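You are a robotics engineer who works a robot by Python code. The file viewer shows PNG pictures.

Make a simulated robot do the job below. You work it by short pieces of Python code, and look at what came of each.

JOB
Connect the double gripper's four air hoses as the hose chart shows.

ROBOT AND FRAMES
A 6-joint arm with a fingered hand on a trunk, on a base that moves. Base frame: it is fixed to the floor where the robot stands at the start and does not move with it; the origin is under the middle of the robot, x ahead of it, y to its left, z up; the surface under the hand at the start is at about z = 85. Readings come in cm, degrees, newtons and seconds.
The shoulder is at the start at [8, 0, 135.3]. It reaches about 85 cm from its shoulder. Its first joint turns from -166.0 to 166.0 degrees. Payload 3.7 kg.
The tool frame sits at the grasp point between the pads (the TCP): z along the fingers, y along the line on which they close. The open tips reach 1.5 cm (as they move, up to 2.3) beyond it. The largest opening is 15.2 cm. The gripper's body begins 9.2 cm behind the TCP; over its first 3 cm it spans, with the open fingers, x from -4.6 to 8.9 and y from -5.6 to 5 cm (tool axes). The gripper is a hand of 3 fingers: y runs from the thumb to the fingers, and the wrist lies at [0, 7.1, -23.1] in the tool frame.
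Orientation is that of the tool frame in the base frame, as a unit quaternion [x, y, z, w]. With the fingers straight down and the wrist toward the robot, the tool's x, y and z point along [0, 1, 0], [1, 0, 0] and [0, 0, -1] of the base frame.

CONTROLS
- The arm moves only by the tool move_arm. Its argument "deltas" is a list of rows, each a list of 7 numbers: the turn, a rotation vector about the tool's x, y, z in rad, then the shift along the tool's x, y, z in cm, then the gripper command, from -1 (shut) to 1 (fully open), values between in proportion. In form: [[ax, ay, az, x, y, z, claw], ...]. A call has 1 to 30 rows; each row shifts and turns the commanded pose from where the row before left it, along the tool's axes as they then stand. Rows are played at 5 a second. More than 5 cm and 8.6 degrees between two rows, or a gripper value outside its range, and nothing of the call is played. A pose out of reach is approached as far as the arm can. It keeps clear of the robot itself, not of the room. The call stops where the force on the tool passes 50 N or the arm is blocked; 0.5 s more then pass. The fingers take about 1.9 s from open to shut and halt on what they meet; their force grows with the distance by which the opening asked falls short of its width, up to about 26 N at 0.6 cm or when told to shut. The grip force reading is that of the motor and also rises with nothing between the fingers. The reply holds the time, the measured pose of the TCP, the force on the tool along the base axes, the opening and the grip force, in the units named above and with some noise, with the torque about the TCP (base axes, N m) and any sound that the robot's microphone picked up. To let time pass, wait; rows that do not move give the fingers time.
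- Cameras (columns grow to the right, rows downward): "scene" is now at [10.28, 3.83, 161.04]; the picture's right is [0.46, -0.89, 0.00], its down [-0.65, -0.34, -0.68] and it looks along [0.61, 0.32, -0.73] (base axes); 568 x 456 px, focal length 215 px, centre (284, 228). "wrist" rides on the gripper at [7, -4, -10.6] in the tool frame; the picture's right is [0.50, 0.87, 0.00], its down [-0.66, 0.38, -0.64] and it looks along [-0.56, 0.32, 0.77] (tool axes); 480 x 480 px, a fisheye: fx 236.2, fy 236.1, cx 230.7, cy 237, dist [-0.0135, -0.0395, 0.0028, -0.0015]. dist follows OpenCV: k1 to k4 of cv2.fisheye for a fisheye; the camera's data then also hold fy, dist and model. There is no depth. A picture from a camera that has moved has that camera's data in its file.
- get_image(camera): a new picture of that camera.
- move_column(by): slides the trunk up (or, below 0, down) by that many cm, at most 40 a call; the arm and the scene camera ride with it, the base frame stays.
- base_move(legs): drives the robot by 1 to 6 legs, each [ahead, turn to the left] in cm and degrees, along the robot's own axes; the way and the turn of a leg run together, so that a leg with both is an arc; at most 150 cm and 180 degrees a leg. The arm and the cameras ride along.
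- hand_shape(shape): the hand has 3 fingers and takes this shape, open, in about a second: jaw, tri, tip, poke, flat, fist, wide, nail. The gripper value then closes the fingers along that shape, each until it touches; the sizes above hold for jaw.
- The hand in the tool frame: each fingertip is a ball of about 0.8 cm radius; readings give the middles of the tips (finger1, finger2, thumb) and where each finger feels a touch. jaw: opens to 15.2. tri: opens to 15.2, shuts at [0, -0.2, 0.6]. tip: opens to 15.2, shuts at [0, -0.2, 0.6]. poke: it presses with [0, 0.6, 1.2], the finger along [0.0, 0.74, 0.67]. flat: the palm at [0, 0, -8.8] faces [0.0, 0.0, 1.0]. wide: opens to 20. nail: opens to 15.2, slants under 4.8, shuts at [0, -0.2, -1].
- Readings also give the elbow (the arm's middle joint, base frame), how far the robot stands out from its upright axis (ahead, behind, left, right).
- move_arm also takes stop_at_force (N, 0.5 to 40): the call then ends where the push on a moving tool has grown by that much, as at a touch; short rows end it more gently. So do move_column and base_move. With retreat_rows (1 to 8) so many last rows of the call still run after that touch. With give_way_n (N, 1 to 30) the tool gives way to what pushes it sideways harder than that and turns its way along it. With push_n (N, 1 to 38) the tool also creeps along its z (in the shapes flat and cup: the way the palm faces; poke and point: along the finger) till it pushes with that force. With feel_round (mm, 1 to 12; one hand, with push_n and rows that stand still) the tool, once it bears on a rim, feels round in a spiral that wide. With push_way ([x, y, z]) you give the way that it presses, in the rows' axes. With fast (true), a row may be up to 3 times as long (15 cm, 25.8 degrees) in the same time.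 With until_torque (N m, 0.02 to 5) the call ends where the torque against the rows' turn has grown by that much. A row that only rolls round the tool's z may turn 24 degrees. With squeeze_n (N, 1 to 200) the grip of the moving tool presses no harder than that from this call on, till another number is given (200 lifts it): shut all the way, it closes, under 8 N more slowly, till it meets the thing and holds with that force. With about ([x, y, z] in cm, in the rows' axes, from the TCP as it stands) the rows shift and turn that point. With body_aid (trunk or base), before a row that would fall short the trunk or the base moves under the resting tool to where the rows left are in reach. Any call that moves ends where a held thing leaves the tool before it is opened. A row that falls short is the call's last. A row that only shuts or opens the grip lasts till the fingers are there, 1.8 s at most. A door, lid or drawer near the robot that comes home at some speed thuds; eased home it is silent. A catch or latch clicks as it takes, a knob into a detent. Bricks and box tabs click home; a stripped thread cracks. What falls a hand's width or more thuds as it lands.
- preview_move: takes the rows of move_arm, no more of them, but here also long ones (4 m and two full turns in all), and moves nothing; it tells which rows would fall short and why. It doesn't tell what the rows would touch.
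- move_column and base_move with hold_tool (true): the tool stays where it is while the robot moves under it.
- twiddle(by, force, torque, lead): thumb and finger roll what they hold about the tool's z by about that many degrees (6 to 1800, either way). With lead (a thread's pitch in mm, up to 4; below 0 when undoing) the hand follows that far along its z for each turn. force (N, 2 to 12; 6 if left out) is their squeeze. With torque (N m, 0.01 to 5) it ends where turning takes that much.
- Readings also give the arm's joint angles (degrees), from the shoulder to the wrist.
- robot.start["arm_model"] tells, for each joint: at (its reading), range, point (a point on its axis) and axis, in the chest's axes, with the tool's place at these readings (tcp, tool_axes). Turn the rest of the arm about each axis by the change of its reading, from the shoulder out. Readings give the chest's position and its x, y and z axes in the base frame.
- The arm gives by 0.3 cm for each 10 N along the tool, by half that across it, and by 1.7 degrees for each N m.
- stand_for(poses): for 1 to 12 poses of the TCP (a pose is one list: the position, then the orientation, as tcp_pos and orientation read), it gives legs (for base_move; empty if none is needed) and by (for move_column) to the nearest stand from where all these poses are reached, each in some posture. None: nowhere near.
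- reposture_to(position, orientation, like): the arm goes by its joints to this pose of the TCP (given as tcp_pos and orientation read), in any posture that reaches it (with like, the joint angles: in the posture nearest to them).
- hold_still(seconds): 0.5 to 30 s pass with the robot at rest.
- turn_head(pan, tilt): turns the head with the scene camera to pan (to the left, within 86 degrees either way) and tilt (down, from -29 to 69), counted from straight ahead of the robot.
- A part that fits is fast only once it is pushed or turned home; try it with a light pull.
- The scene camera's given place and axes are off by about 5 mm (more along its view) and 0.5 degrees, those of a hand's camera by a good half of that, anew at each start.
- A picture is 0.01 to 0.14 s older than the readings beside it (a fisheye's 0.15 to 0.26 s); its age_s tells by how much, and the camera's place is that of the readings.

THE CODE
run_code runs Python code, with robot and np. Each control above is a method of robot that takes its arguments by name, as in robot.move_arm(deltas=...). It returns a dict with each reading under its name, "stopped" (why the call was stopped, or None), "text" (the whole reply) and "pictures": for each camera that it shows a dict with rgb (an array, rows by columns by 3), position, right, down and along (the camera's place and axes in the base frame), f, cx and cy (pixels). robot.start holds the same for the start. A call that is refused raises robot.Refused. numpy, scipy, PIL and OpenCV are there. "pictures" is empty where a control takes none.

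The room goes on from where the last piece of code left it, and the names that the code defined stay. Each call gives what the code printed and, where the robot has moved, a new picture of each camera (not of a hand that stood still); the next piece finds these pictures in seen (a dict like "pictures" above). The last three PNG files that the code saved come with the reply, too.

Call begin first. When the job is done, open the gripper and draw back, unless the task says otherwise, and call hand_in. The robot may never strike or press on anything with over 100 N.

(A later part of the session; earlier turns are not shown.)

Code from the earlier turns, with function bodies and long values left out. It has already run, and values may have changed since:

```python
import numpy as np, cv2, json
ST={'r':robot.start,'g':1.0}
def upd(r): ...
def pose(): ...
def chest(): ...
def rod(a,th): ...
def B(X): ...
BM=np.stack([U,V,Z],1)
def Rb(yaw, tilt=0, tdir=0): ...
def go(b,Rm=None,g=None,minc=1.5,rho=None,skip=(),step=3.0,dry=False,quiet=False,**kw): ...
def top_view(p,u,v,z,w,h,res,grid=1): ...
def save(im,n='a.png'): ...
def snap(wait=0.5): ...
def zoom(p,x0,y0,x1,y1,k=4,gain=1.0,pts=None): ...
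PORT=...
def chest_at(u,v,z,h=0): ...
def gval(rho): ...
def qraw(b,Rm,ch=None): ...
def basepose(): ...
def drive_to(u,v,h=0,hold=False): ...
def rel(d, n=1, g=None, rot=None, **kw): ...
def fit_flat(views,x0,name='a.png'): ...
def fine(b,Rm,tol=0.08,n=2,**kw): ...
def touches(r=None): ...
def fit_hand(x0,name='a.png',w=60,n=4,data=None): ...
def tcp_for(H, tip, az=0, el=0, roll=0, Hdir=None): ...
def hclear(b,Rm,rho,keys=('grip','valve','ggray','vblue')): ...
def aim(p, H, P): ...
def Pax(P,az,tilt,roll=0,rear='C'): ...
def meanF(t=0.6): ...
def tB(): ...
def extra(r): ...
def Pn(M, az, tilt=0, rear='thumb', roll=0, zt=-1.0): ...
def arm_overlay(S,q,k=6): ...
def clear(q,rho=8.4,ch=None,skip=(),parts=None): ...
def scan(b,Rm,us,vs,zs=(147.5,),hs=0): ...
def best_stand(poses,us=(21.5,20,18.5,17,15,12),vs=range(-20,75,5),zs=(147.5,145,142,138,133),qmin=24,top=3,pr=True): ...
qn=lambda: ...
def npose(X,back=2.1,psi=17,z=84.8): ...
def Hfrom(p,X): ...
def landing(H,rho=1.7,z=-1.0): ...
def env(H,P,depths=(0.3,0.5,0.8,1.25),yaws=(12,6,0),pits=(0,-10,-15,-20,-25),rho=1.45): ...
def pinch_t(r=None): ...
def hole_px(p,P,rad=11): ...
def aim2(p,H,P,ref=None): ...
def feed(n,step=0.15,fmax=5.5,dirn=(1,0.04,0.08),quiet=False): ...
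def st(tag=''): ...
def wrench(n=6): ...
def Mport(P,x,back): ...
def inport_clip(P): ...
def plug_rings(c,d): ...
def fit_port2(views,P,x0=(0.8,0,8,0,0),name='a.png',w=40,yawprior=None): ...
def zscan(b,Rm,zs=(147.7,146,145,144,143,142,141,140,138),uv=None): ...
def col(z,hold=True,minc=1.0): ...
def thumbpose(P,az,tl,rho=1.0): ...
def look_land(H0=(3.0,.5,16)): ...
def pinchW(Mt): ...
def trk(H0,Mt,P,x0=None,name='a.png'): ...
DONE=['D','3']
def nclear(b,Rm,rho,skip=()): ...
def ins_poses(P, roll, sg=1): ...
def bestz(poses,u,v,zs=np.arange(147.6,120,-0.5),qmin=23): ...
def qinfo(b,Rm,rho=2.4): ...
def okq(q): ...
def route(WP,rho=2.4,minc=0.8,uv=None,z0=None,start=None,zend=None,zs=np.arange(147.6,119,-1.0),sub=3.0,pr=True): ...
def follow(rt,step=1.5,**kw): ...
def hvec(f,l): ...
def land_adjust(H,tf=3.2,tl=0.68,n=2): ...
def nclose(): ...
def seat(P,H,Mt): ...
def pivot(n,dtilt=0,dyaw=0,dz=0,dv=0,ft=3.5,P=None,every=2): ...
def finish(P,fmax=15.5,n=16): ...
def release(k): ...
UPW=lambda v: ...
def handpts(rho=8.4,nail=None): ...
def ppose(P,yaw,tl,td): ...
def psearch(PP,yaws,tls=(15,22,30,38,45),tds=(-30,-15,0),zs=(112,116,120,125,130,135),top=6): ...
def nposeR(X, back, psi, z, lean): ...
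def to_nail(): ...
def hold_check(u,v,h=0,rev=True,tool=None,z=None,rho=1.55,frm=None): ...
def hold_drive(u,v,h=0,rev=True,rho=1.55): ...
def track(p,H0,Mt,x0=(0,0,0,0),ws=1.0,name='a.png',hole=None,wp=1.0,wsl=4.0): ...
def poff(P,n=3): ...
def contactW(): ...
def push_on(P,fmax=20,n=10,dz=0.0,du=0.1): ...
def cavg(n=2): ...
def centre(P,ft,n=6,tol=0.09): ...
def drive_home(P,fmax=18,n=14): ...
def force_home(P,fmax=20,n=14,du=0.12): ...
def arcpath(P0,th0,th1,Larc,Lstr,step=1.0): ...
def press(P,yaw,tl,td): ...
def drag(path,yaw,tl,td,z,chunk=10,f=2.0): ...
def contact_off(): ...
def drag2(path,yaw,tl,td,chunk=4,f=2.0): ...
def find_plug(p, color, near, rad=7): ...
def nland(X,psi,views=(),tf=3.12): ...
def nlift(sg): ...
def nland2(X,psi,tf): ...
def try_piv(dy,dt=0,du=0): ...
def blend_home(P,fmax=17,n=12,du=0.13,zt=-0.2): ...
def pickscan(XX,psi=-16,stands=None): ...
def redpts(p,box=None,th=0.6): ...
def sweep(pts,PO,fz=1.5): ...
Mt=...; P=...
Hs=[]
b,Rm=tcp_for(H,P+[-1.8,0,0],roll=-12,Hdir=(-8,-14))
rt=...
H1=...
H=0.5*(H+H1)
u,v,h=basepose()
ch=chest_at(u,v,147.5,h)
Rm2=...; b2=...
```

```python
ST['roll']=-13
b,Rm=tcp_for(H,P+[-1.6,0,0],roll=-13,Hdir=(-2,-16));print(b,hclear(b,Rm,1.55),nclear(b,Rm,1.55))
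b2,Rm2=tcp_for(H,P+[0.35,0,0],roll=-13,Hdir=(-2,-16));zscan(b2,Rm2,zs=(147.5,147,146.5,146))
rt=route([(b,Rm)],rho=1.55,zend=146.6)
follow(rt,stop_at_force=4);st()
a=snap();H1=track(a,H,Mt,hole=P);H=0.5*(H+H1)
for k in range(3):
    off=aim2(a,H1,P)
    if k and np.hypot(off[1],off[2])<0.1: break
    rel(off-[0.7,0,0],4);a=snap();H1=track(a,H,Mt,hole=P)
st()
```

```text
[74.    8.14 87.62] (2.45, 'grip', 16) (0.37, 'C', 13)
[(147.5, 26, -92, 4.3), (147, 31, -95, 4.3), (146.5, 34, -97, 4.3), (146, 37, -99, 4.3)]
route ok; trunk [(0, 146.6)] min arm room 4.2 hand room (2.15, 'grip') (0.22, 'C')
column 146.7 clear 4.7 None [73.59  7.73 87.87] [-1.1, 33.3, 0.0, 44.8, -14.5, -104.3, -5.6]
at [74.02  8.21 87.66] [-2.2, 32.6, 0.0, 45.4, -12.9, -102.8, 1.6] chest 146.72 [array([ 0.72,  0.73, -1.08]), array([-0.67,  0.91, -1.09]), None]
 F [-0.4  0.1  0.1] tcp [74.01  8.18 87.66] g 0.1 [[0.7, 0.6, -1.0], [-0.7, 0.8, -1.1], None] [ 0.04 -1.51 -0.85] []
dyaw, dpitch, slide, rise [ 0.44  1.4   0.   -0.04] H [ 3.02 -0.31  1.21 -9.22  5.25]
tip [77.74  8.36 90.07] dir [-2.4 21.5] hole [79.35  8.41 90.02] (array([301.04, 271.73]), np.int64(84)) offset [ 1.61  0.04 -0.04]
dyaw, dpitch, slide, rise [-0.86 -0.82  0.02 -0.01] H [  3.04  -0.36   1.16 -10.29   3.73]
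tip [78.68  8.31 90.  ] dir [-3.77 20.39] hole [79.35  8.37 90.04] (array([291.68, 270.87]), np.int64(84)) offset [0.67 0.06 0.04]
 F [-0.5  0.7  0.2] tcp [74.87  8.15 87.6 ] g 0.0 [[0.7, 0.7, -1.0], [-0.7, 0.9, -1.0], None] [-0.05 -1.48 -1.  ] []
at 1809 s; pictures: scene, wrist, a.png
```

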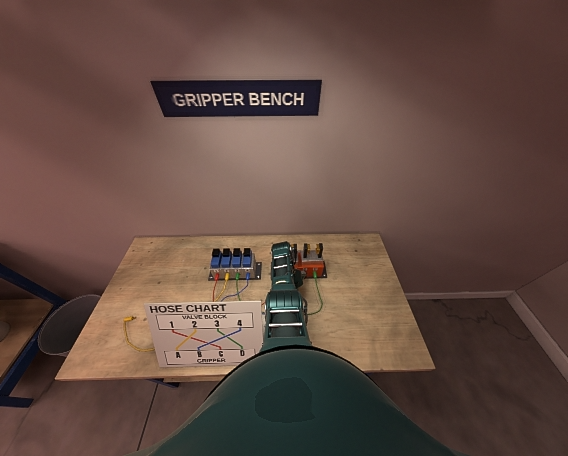

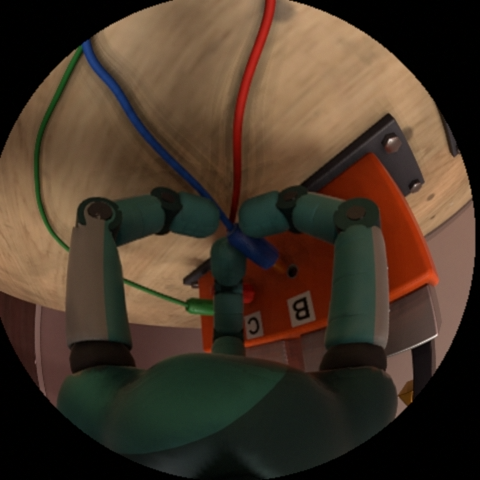

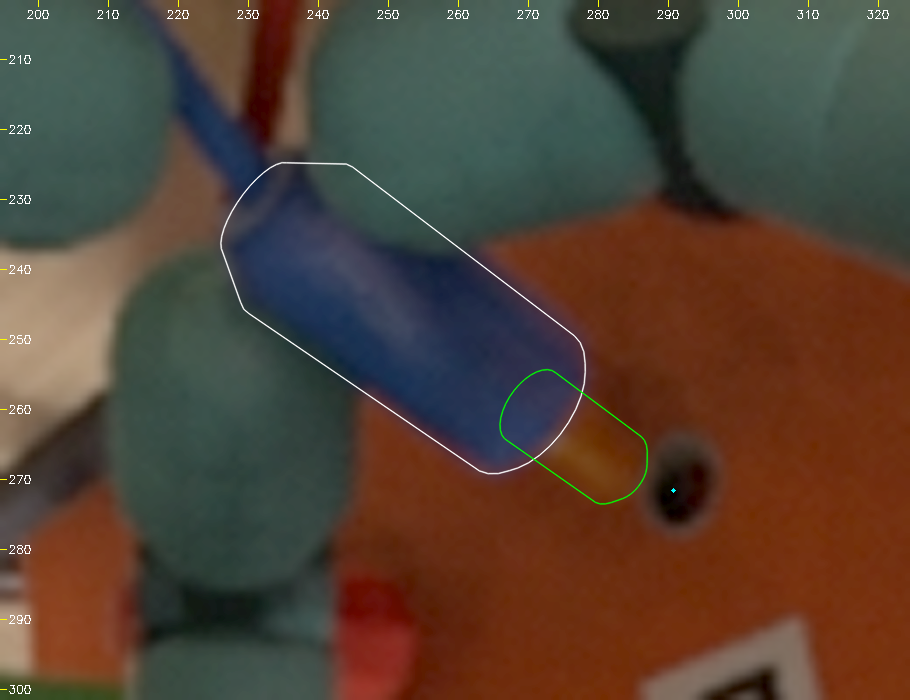

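```python
rel(off-[0.25,0,0.02],3);st()
print(feed(7,fmax=2.3));ST['tx']=(H1[3]-H[3],H1[4]-H[4],0,0);ST['trk']=trk(H,Mt,P)
print(poff(P),cavg()[1]-P)
```

```text
F [-0.4  0.4 -0.4] tcp [75.48  8.31 87.56] g 0.0 [[0.6, 0.6, -1.0], [-0.8, 0.9, -1.0], None] [-0.05 -1.48 -1.  ] []
0.15 F [-0.2 -0.2  0. ] M [-0.01  0.   -0.01] u 75.49 [[0.6, 0.6, -1.0], [-0.7, 0.9, -1.0], None] []
0.30 F [-0.2  0.  -0.5] M [-0.02  0.01 -0.01] u 75.62 [[0.6, 0.7, -1.1], [-0.7, 0.9, -1.1], None] []
0.45 F [-1.2 -0.1 -0.4] M [-0.01 -0.01  0.01] u 75.70 [[0.7, 0.6, -1.0], [-0.7, 0.9, -1.0], None] []
0.60 F [-3.6 -0.2 -1.2] M [ 0.02 -0.01 -0.02] u 75.96 [[0.7, 0.7, -1.0], [-0.7, 0.9, -1.2], None] []
force
   in hand yaw -8.4 pitch 7.8 slide -0.06 rise -0.02 | depth 0.16 dv 0.23 dz -0.00 | plug yaw -1.1 pitch 23.6 | room 0.47
[-2.87  0.21 -1.52] [-2.86  0.22 -1.44]
at 1818 s; pictures: scene, wrist, a.png
```

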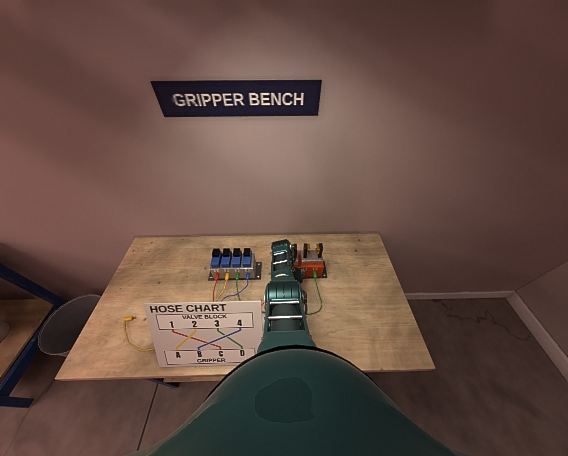

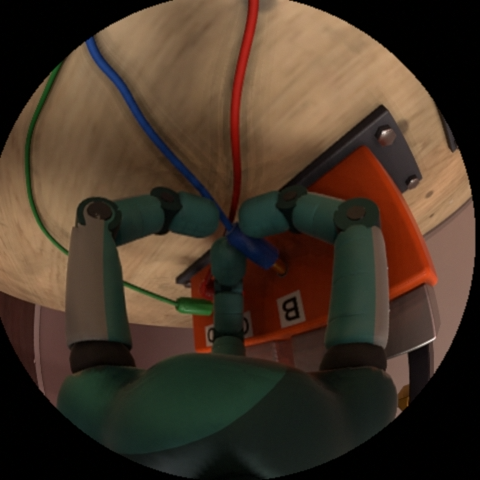

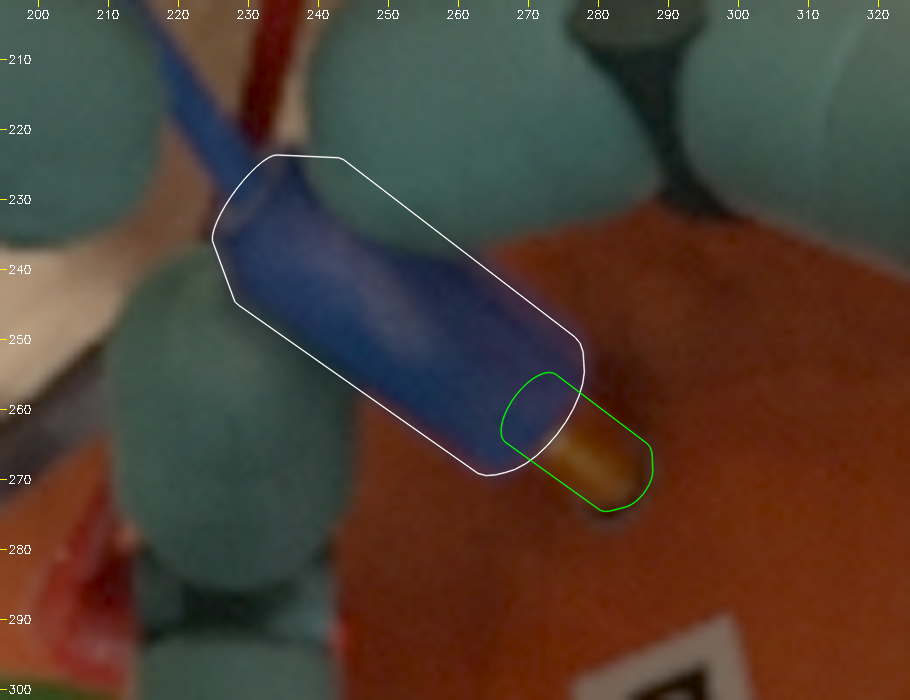

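```python
pivot(6,dv=-0.02,dz=0.125,ft=3.2,every=3)
print(poff(P), cavg()[1]-P)
```

```text
0[] F [-4.5  0.2 -2.2] tcp [75.78  8.32 87.56] g 0.0 [[0.7, 0.7, -1.1], [-0.7, 0.9, -0.9], None] [-0.05 -1.48 -1.  ] []
1[] F [-2.9  0.3 -1.6] tcp [75.67  8.16 87.64] g 0.1 [[0.7, 0.7, -1.0], [-0.7, 1.0, -1.0], None] [-0.05 -1.48 -1.  ] []
2[] F [-3.6 -0.  -1.5] tcp [75.69  8.24 87.83] g 0.1 [[0.7, 0.7, -1.0], [-0.7, 0.9, -1.0], None] [-0.05 -1.48 -1.  ] []
   in hand yaw -8.8 pitch 0.3 slide -0.02 rise 0.00 | depth 0.16 dv 0.13 dz -0.09 | plug yaw -3.0 pitch 16.7 | room 0.72
3[] F [-3.6  0.1 -1.7] tcp [75.63  8.24 87.84] g 0.0 [[0.6, 0.7, -1.0], [-0.7, 0.9, -1.0], None] [-0.05 -1.48 -1.  ] []
4[] F [-2.8  0.1 -1.6] tcp [75.68  8.19 88.01] g 0.1 [[0.7, 0.7, -1.0], [-0.6, 0.9, -1.1], None] [-0.01 -1.45 -0.9 ] []
5[] F [-3.9  0.6 -1.4] tcp [75.71  8.21 88.25] g 0.0 [[0.7, 0.7, -1.0], [-0.8, 0.9, -1.0], None] [ 0.04 -1.6  -0.99] []
   in hand yaw -4.5 pitch -1.0 slide -0.14 rise -0.10 | depth 0.15 dv 0.32 dz 0.14 | plug yaw 0.8 pitch 14.7 | room 0.71
[-2.1, 38.0, 0.0, 36.5, -12.8, -99.4, 2.2] (5.7, 'chart', 'fore') neighbour (0.11, 'C', 13)
[-3.11  0.21 -0.71] [-3.16  0.19 -0.68]
at 1827 s; pictures: scene, wrist, a.png
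```

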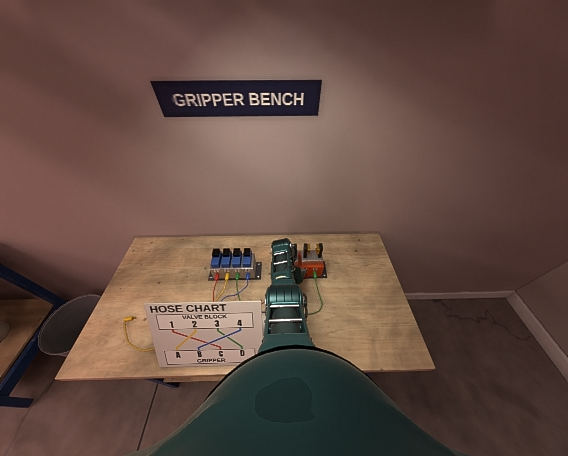

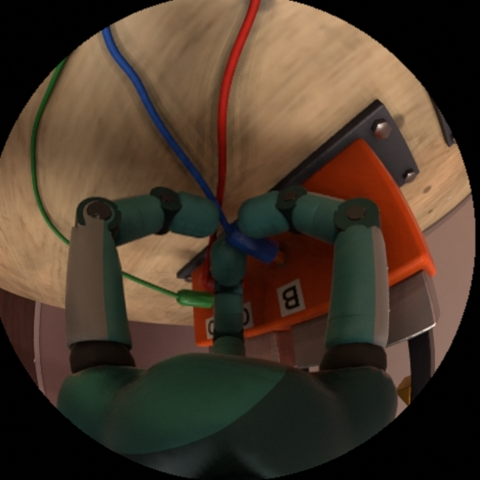

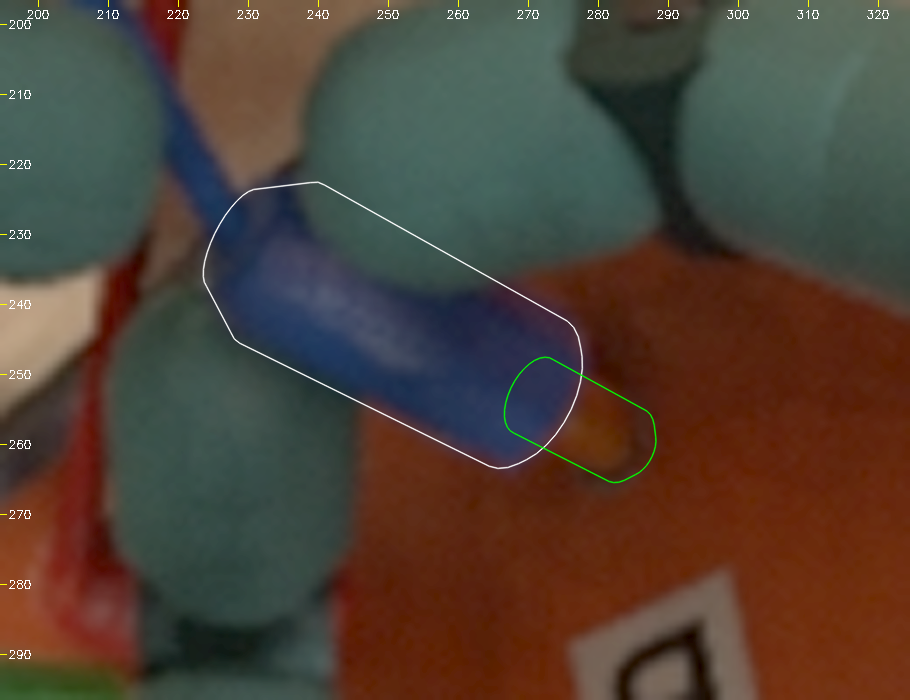

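```python
pivot(5,dv=-0.04,dz=0.12,ft=3.2,every=5)
print(poff(P), cavg()[1]-P)
for dy in (-3,0,3): print(dy,try_piv(dy)[:3],try_piv(dy,4)[:3])
```

```text
0[] F [-4.1  0.4 -1.4] tcp [75.74  8.14 88.29] g 0.0 [[0.6, 0.6, -1.0], [-0.7, 0.8, -1.0], None] [ 0.02 -1.51 -1.01] []
1[] F [-2.5  0.6 -1.4] tcp [75.72  8.15 88.46] g 0.1 [[0.7, 0.7, -1.0], [-0.7, 0.9, -1.0], None] [ 0.02 -1.51 -1.01] []
2[] F [-2.4  1.1 -1.4] tcp [75.71  8.09 88.51] g 0.1 [[0.7, 0.8, -1.0], [-0.7, 0.8, -1.0], None] [ 0.02 -1.51 -1.01] []
3[] F [-2.3  0.6 -1. ] tcp [75.78  7.97 88.68] g 0.1 [[0.7, 0.8, -0.8], [-0.6, 0.9, -1.0], None] [ 0.02 -1.49 -0.88] []
4[] F [-3.3  0.4 -1.5] tcp [75.89  8.06 88.93] g 0.1 [[0.8, 0.7, -0.9], [-0.5, 0.8, -0.9], None] [ 0.02 -1.55 -1.06] []
   in hand yaw 2.0 pitch -9.3 slide -0.25 rise -0.27 | depth 0.29 dv 0.36 dz 0.16 | plug yaw 5.4 pitch 5.3 | room 0.66
[-1.9, 37.3, 0.0, 39.5, -12.9, -101.6, 1.5] (5.8, 'chart', 'fore') neighbour (0.41, 'C', 13)
[-2.93  0.05 -0.05] [-3.    0.03 -0.01]
-3 ((0.64, 'grip', 6), (0.43, 'C', 13), (5.9, 'chart', 'fore')) ((0.91, 'grip', 6), (0.48, 'C', 13), (4.7, 'chart', 'fore'))
0 ((0.7, 'grip', 15), (0.45, 'C', 13), (5.8, 'chart', 'fore')) ((0.9, 'grip', 15), (0.51, 'C', 13), (4.7, 'chart', 'fore'))
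3 ((0.47, 'grip', 15), (0.48, 'C', 13), (5.8, 'chart', 'fore')) ((0.67, 'grip', 15), (0.54, 'C', 13), (4.7, 'chart', 'fore'))
at 1836 s; pictures: scene, wrist, a.png
```

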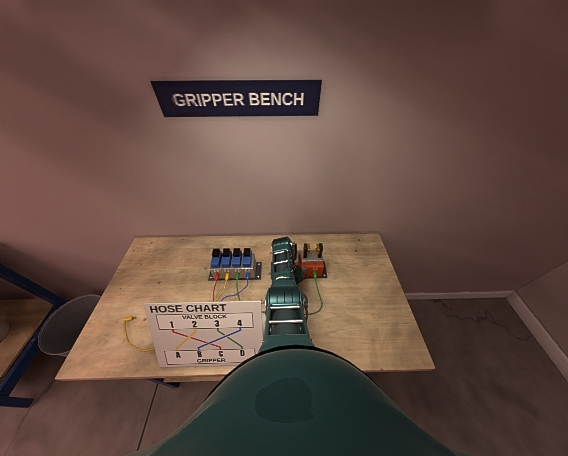

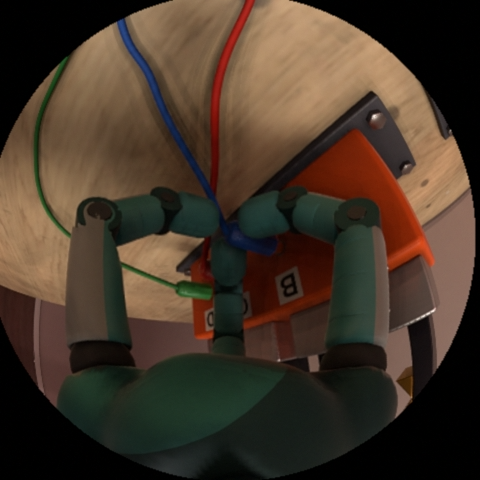

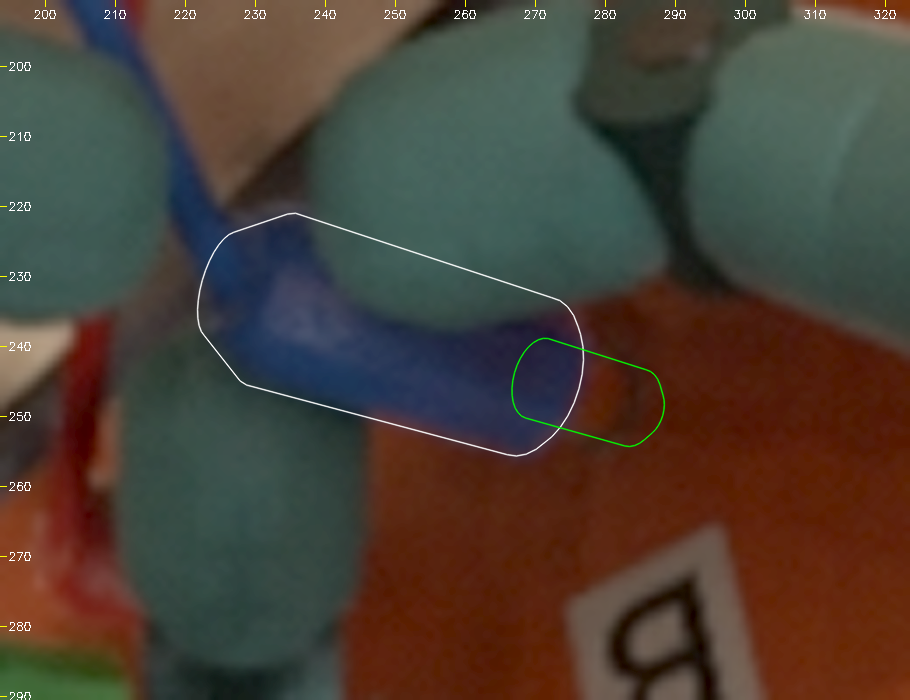

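```python
pivot(3,dtilt=2.5,dyaw=-0.4,dz=-0.02,ft=2.5,every=3)
print(poff(P), cavg()[1]-P, hclear(B(pose()[0]),pose()[1].as_matrix(),1.4))
```

```text
0[] F [-2.3  0.5 -0.8] tcp [75.92  8.05 88.91] g 0.1 [[0.6, 0.8, -0.8], [-0.7, 0.8, -1.0], None] [ 0.03 -1.55 -1.03] []
1[] F [-2.3  0.6 -1.8] tcp [75.94  8.09 88.89] g 0.0 [[0.7, 0.8, -0.7], [-0.8, 0.8, -1.0], None] [ 0.03 -1.55 -1.03] []
2[] F [-2.9  0.6 -1.6] tcp [75.99  8.1  88.8 ] g 0.0 [[0.6, 0.8, -0.7], [-0.7, 0.8, -0.8], None] [ 0.03 -1.55 -1.03] []
   in hand yaw 2.0 pitch -14.2 slide -0.23 rise -0.29 | depth 0.30 dv 0.36 dz 0.19 | plug yaw 4.9 pitch 7.9 | room 1.14
[-2.0, 29.1, 0.0, 54.1, -13.4, -100.5, 1.2] (4.1, 'chart', 'fore') neighbour (0.5, 'C', 13)
[-2.96  0.1  -0.12] [-2.9   0.03 -0.29] (1.18, 'grip', 15)
at 1842 s; pictures: scene, wrist, a.png
```

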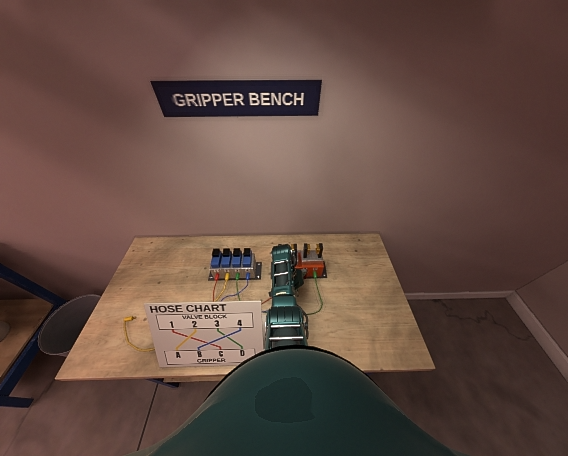

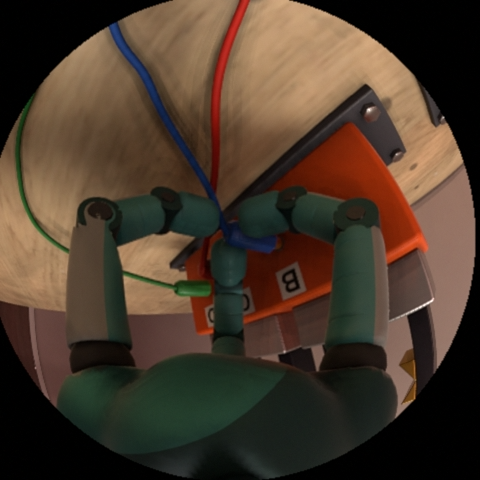

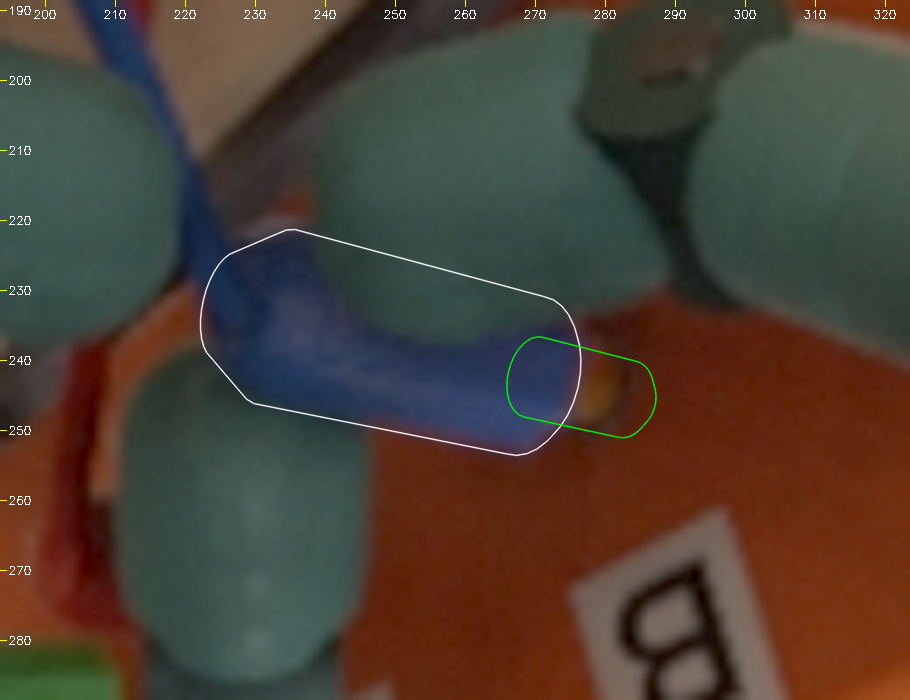

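```python
r=rel([0,0,0],4,g=gval(1.15),squeeze_n=12);print(extra(r));st('tight');print(cavg()[1]-P)
ok=blend_home(P,fmax=16,zt=-0.17,n=14)
ST['trk']=trk(H,Mt,P)
```

```text
[]
tight F [-2.2  0.1 -0.4] tcp [76.02  8.06 88.81] g 12.0 [[0.6, 0.8, -0.8], [-0.7, 0.8, -0.9], None] [-0.03 -1.13 -1.11] []
[-3.    0.01 -0.2 ]
b 0 F [-2.9  0.2 -1. ] contact [-2.94 -0.16 -0.29] []
b 1 F [-3.8  0.1 -0.7] contact [-2.76 -0.04 -0.09] []
b 2 F [-3.8 -1.1 -0.6] contact [-2.78  0.01 -0.04] []
b 3 F [-5.6 -0.9  0. ] contact [-2.93 -0.03 -0.23] []
b 4 F [-7.1 -0.1 -0.2] contact [-2.89 -0.05 -0.22] []
b 5 F [-8.5 -0.7 -0.8] contact [-2.77 -0.06 -0.11] []
b 6 F [-10.3  -1.1   0.1] contact [-2.68  0.   -0.19] []
b 7 F [-11.8  -0.1   0.9] contact [-2.65 -0.03 -0.22] []
b 8 F [-11.8  -0.6   0. ] contact [-2.6  -0.   -0.17] []
b 9 F [-13.3  -0.4   0.1] contact [-2.6  -0.01 -0.22] []
b 10 F [-15.    0.2   0.3] contact [-2.48  0.   -0.21] []
b 11 F [-16.5  -0.2  -0.1] contact [-2.38 -0.07 -0.33] []
   in hand yaw 3.1 pitch -18.2 slide -0.28 rise 0.01 | depth 0.77 dv 0.33 dz 0.04 | plug yaw 4.8 pitch 3.5 | room 0.50
at 1864 s; pictures: scene, wrist, a.png
```

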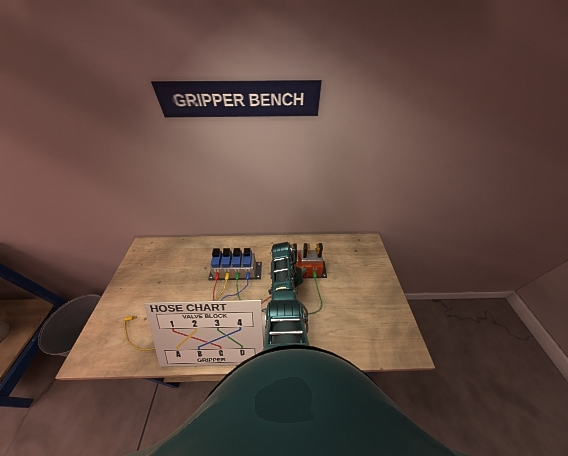

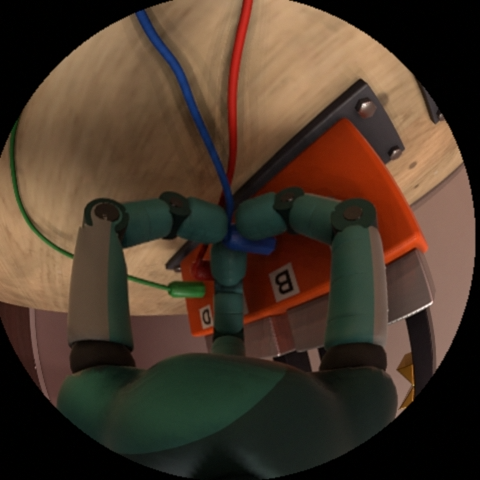

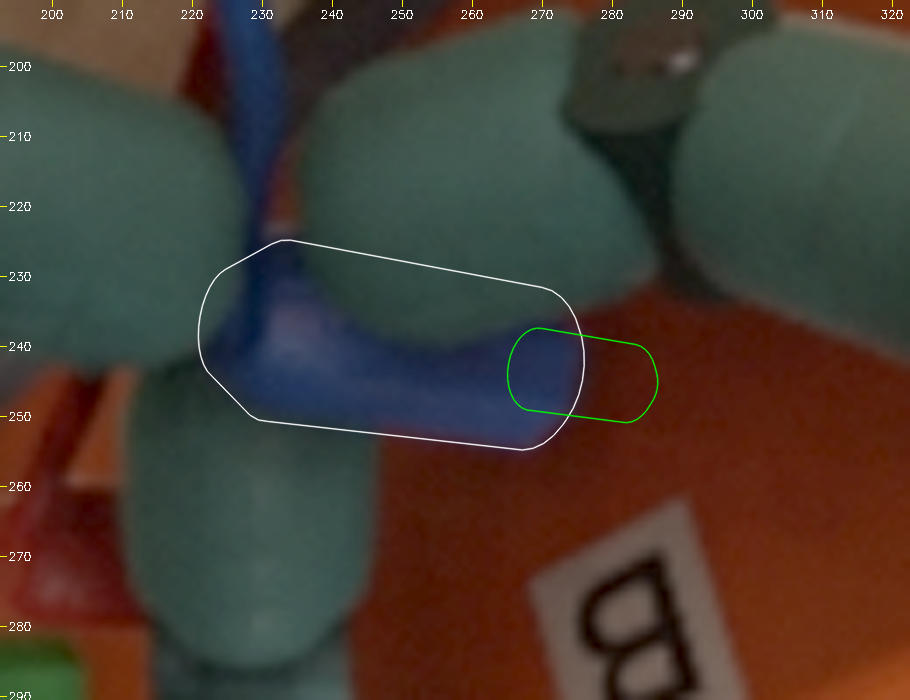

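```python
ok=blend_home(P,fmax=21,zt=-0.15,n=5)
ST['trk']=trk(H,Mt,P);print(touches())
```

```text
b 0 F [-13.4  -0.5  -0. ] contact [-2.03 -0.11 -0.14] ['heard: snap']
SNAP
   in hand yaw 2.5 pitch -20.6 slide -0.29 rise 0.00 | depth 1.14 dv 0.31 dz 0.10 | plug yaw 3.6 pitch 1.5 | room 0.16
[array([ 0.57,  0.71, -0.92]), array([-0.72,  0.81, -0.99]), None]
at 1867 s; pictures: scene, wrist, a.png
```

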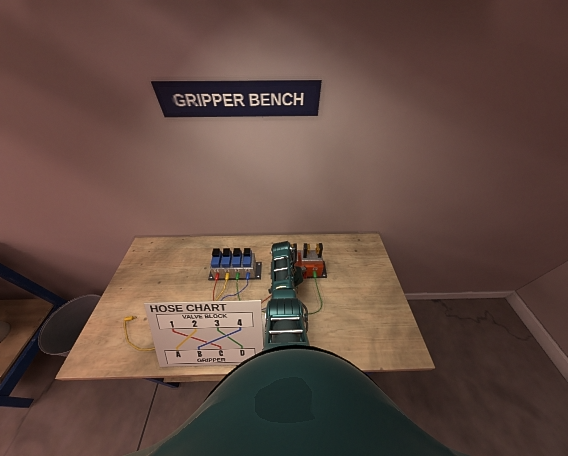

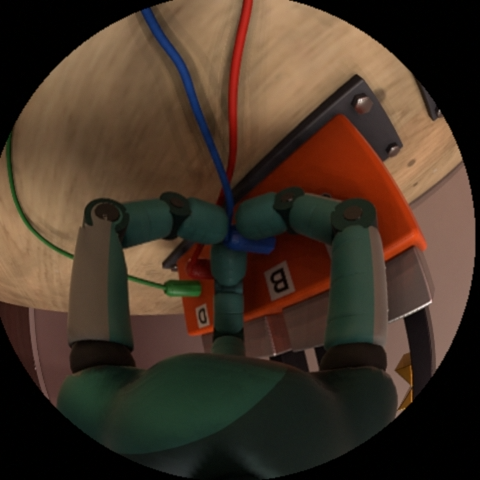

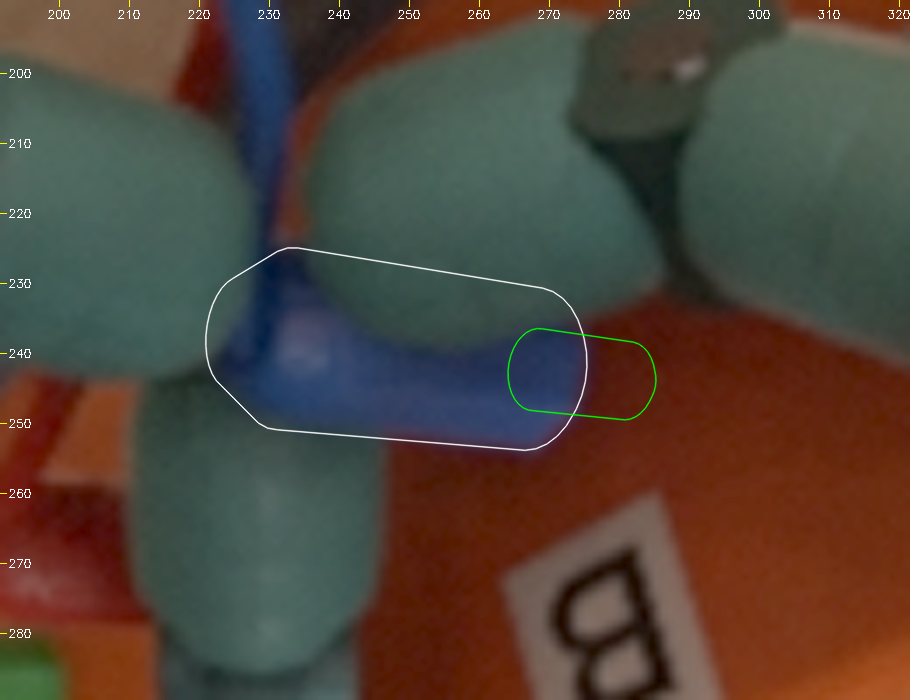

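```python
release('B')
print(DONE)
```

```text
0 F [-10.9   0.6  -0.3] tcp [76.97  7.97 88.79] g 12.3 [[0.5, 0.7, -0.9], [-0.7, 0.8, -0.8], None] [ 0.07 -1.05 -1.16] []
1 F [-9.2  0.6 -0.6] tcp [76.95  7.96 88.8 ] g 12.2 [[0.6, 0.7, -0.8], [-0.7, 0.8, -0.9], None] [ 0.07 -1.05 -1.16] []
2 F [-7.8  0.7 -0.2] tcp [76.94  7.97 88.82] g 11.5 [[0.6, 0.7, -0.9], [-0.7, 0.8, -0.9], None] [ 0.07 -1.05 -1.16] []
3 F [-5.   0.3 -0.6] tcp [76.99  7.99 88.97] g 11.7 [[0.6, 0.6, -0.8], [-0.7, 0.9, -0.9], None] [ 0.07 -1.05 -1.16] []
4 F [-3.3  0.2 -0.2] tcp [76.96  8.   88.97] g 11.2 [[0.6, 0.7, -0.9], [-0.7, 0.7, -1.0], None] [ 0.07 -1.05 -1.16] []
5 F [-1.7  0.1 -0.1] tcp [76.79  8.03 88.94] g 9.8 [[0.6, 0.7, -0.9], [-0.7, 0.8, -0.9], None] [ 0.07 -1.05 -1.16] []
6 F [-0.9 -0.4  2.2] tcp [76.65  8.05 89.12] g 0.2 [[0.7, 0.6, -0.8], [-0.7, 0.6, -0.8], None] [ 0.01 -1.36 -1.09] []
7 F [ 3.4 -0.3  1.6] tcp [76.74  8.16 88.93] g 0.0 [[0.7, 0.7, -0.8], [-0.6, 0.7, -0.7], None] [-0.02 -1.23 -0.95] []
open F [-0.8 -0.2  0.4] tcp [76.4   8.04 88.91] g 0.0 [None, None, None] [ 0.01 -1.89 -1.02] []
up F [ 0.2 -0.2  0.4] tcp [75.5   8.71 91.59] g 0.1 [None, None, None] [-0.03 -2.38 -1.05] []
[-2.8, 26.3, 0.0, 65.3, -13.4, -108.6, 0.1]
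['D', '3', '4', '2', '1', 'C', 'B']
at 1882 s; pictures: scene, wrist, a.png
```

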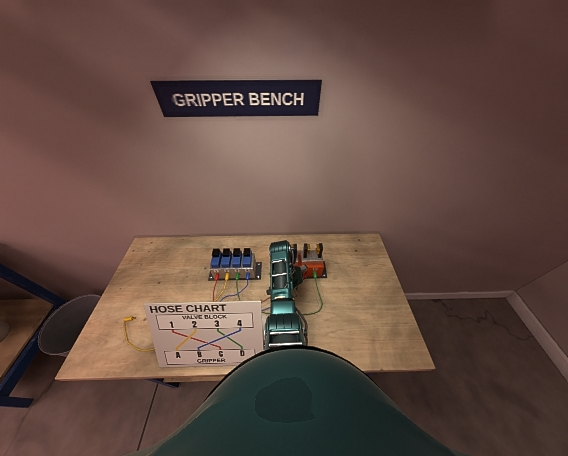

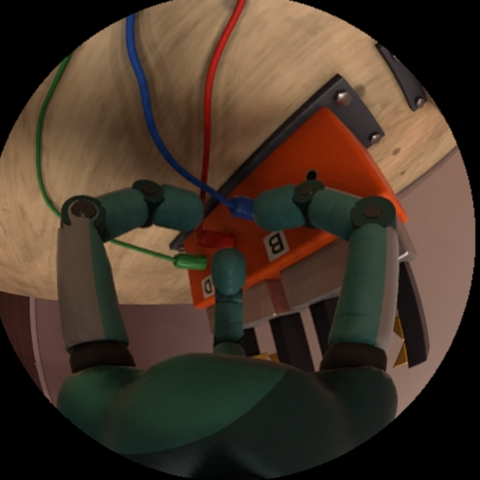

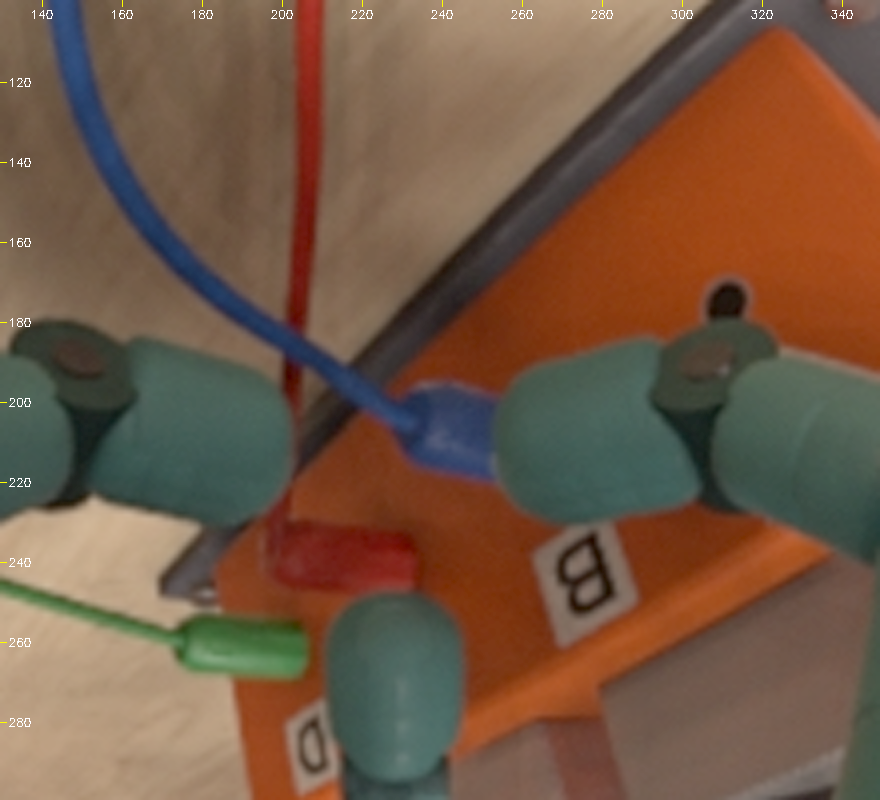

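```python
rt=route([([74.5,8.5,95],Rb(0,32,0)),([75,9,102],Rb(0,47,0)),([77,10,110],Rb(0,62,0)),([80,13,119],Rb(0,72,0))],rho=2.4,zend=147.6)
follow(rt)
s=robot.get_image(camera='scene')['pictures']['scene']
save(zoom(s,110,220,360,380,4,1.3),'b.png')
drive_to(17,72)
s=robot.get_image(camera='scene')['pictures']['scene']
save(zoom(s,220,220,470,380,4,1.3),'a.png')
```

```text
route ok; trunk [(11, 147.6)] min arm room 3.0 hand room (1.37, 'grip') (2.11, 'B')
column 147.35 clear 8.8 None [ 79.3   12.32 116.78] [0.0, 13.7, 0.0, 122.8, 0.3, -107.6, -0.8]
at [ 79.92  12.82 118.92] [-0.9, 14.6, 0.0, 124.4, 0.5, -106.7, -0.3] chest 147.35 [None, None, None]
drive clearance 4.2
None [18.8 72.5 -1.8] [ 78.57  71.7  118.98] [-0.8, 14.6, 0.0, 124.4, 0.5, -106.7, -0.3]
at 1900 s; pictures: scene, wrist, b.png, a.png
```

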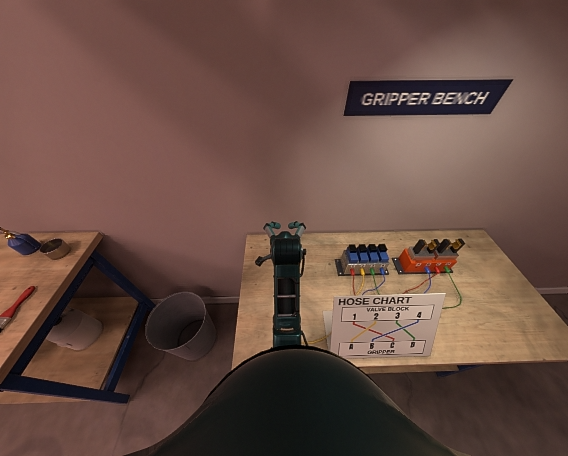

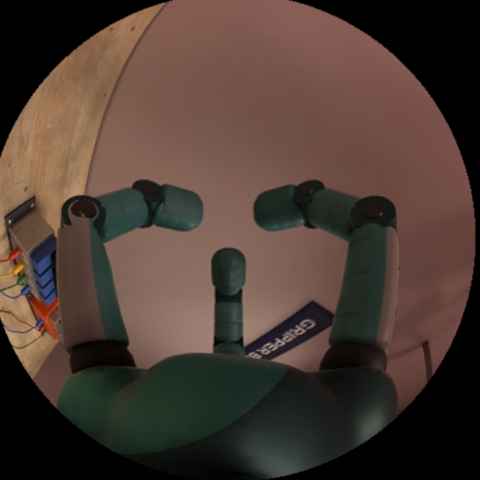

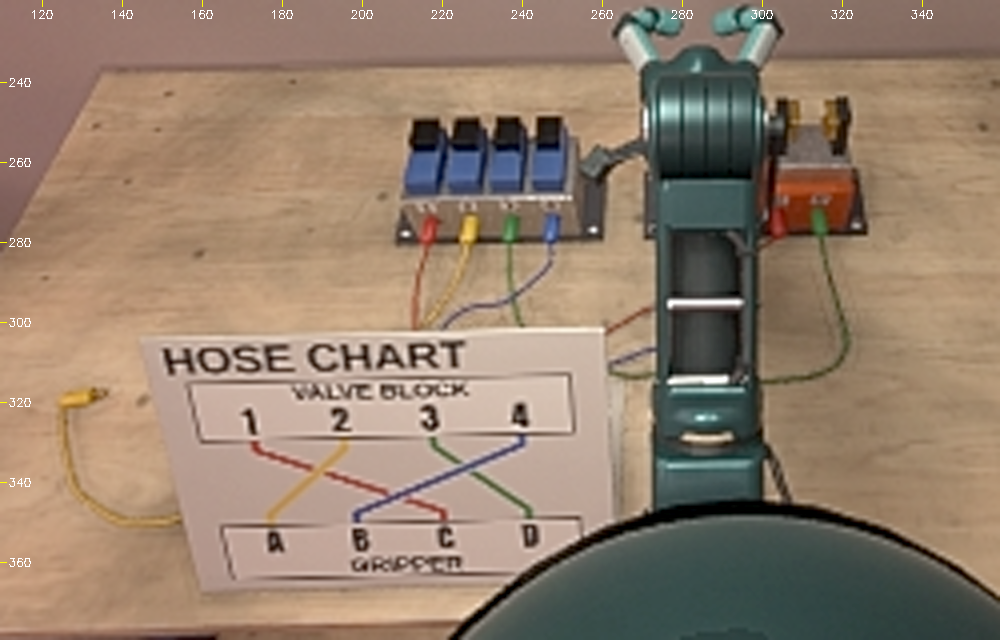

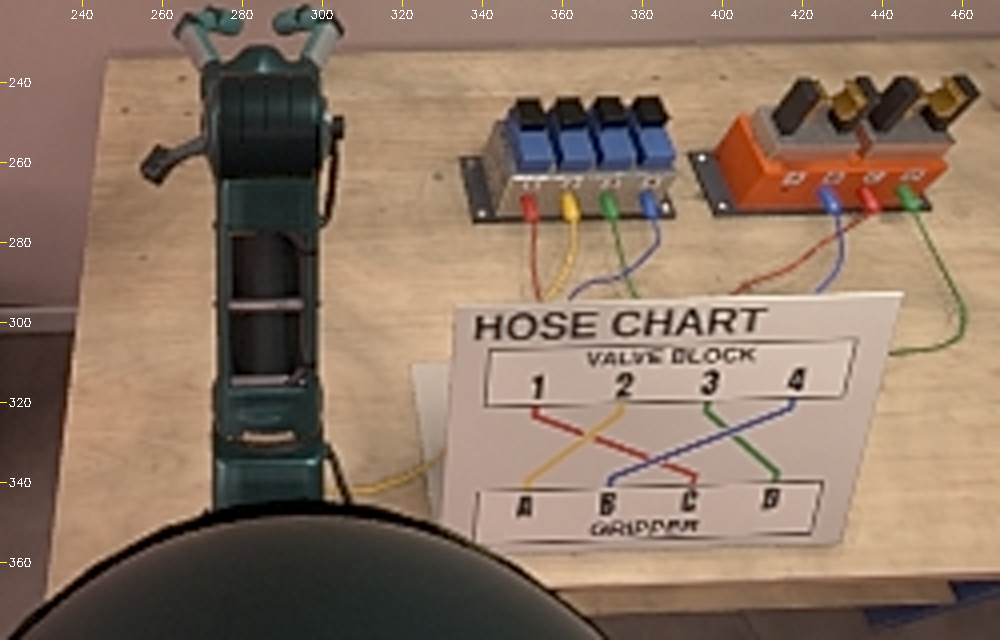

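```python
X=np.array([62.4,72.7,-82.]);pickscan(X)
T,Rm=npose(X,2.35,-16)
rt=route([([77,73,108],Rb(0,58,0)),([74,74,101],Rb(0,45,0)),([69,75,94],Rb(-20,28,0)),([65,75.5,91],Rb(-55,14,0)),(T+[0,0,4.2],Rb(-66,5,0))],rho=2.4)
if rt:
    follow(rt);a=snap();save(top_view(a,62,72,85.6,20,16,45,1),'b.png')
```

```text
[ 62.4  72.7 -82. ] hand (13.9, 'foot', 16)
   18.8 72.5 [(7.6, 147.6, 64, -100), (7.6, 146.6, 67, -102), (7.6, 145.6, 70, -104), (7.6, 144.6, 73, -106), (7.6, 143.6, 76, -108), (7.6, 142.6, 78, -110), (7.6, 141.6, 80, -111), (7.6, 140.6, 83, -113)]
route ok; trunk [] min arm room 10.0 hand room (15.35, 'foot') (9, None)
at [61.57 75.73 89.01] [3.1, 10.1, 0.0, 82.8, 36.3, -106.5, 65.9] chest 147.38 [None, None, None]
at 1908 s; pictures: scene, wrist, b.png
```

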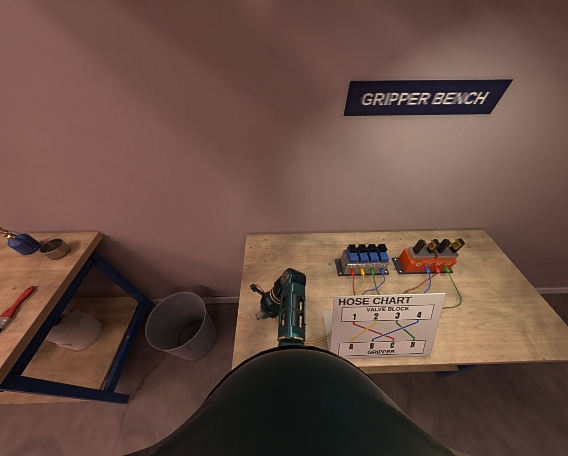

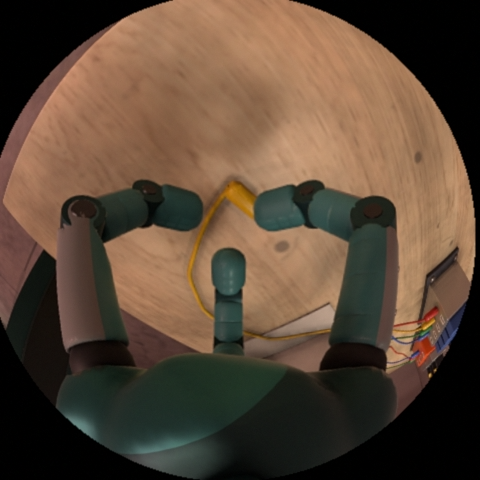

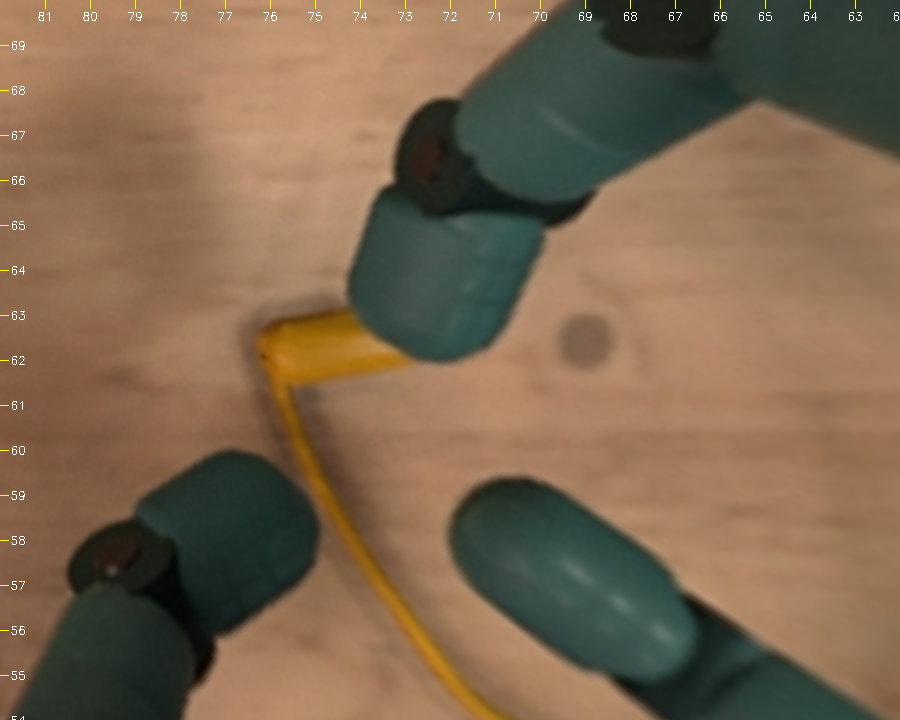

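```python
X=np.array([62.7,73.0,-79.]);T,Rm=npose(X,2.45,-12)
go(T+[0,0,2.0],Rm,minc=0.5,rho=2.35,step=1.0);a1=snap();X=fit_flat([a,a1],X,name='b.png')
T,Rm=npose(X,2.45,-12);fine(T+[0,0,0.6],Rm)
for k in range(3):
    r=rel([0,0,-0.8],8,stop_at_force=2)
    if B(pose()[0])[2]<85.0: break
st();H=look_land((3.18,-.5,-12));H=land_adjust(H,3.18,-0.5,n=3)
```

```text
clear ('table', (2.0, 'tip', 11)) q [   2.   15.    0.   71.   36. -104.   66.]
at [61.83 76.26 86.91] F [ 0.42 -0.29  0.1 ] open 3.06
shoulder u,v, az [ 62.64  73.27 -79.12]
 F [ 0.  -0.1  1. ] tcp [61.54 76.14 84.8 ] g 0.0 [[2.1, 1.2, -0.3], None, None] [-0.03 -2.38 -1.05] []
[  3.22  -0.24   0.84 -11.23   0.  ] [[2.66, 1.23], [2.08, 1.68], [4.87, 0.74]]
 F [-0.4  0.4  0.1] tcp [61.85 76.27 84.91] g 0.1 [None, None, None] [-0.03 -2.38 -1.05] []
[  3.15  -0.44   0.84 -10.72   0.  ] [[2.62, 1.46], [2.07, 1.45], [4.85, 0.5]]
at 1918 s; pictures: scene, wrist, b.png, a.png
```

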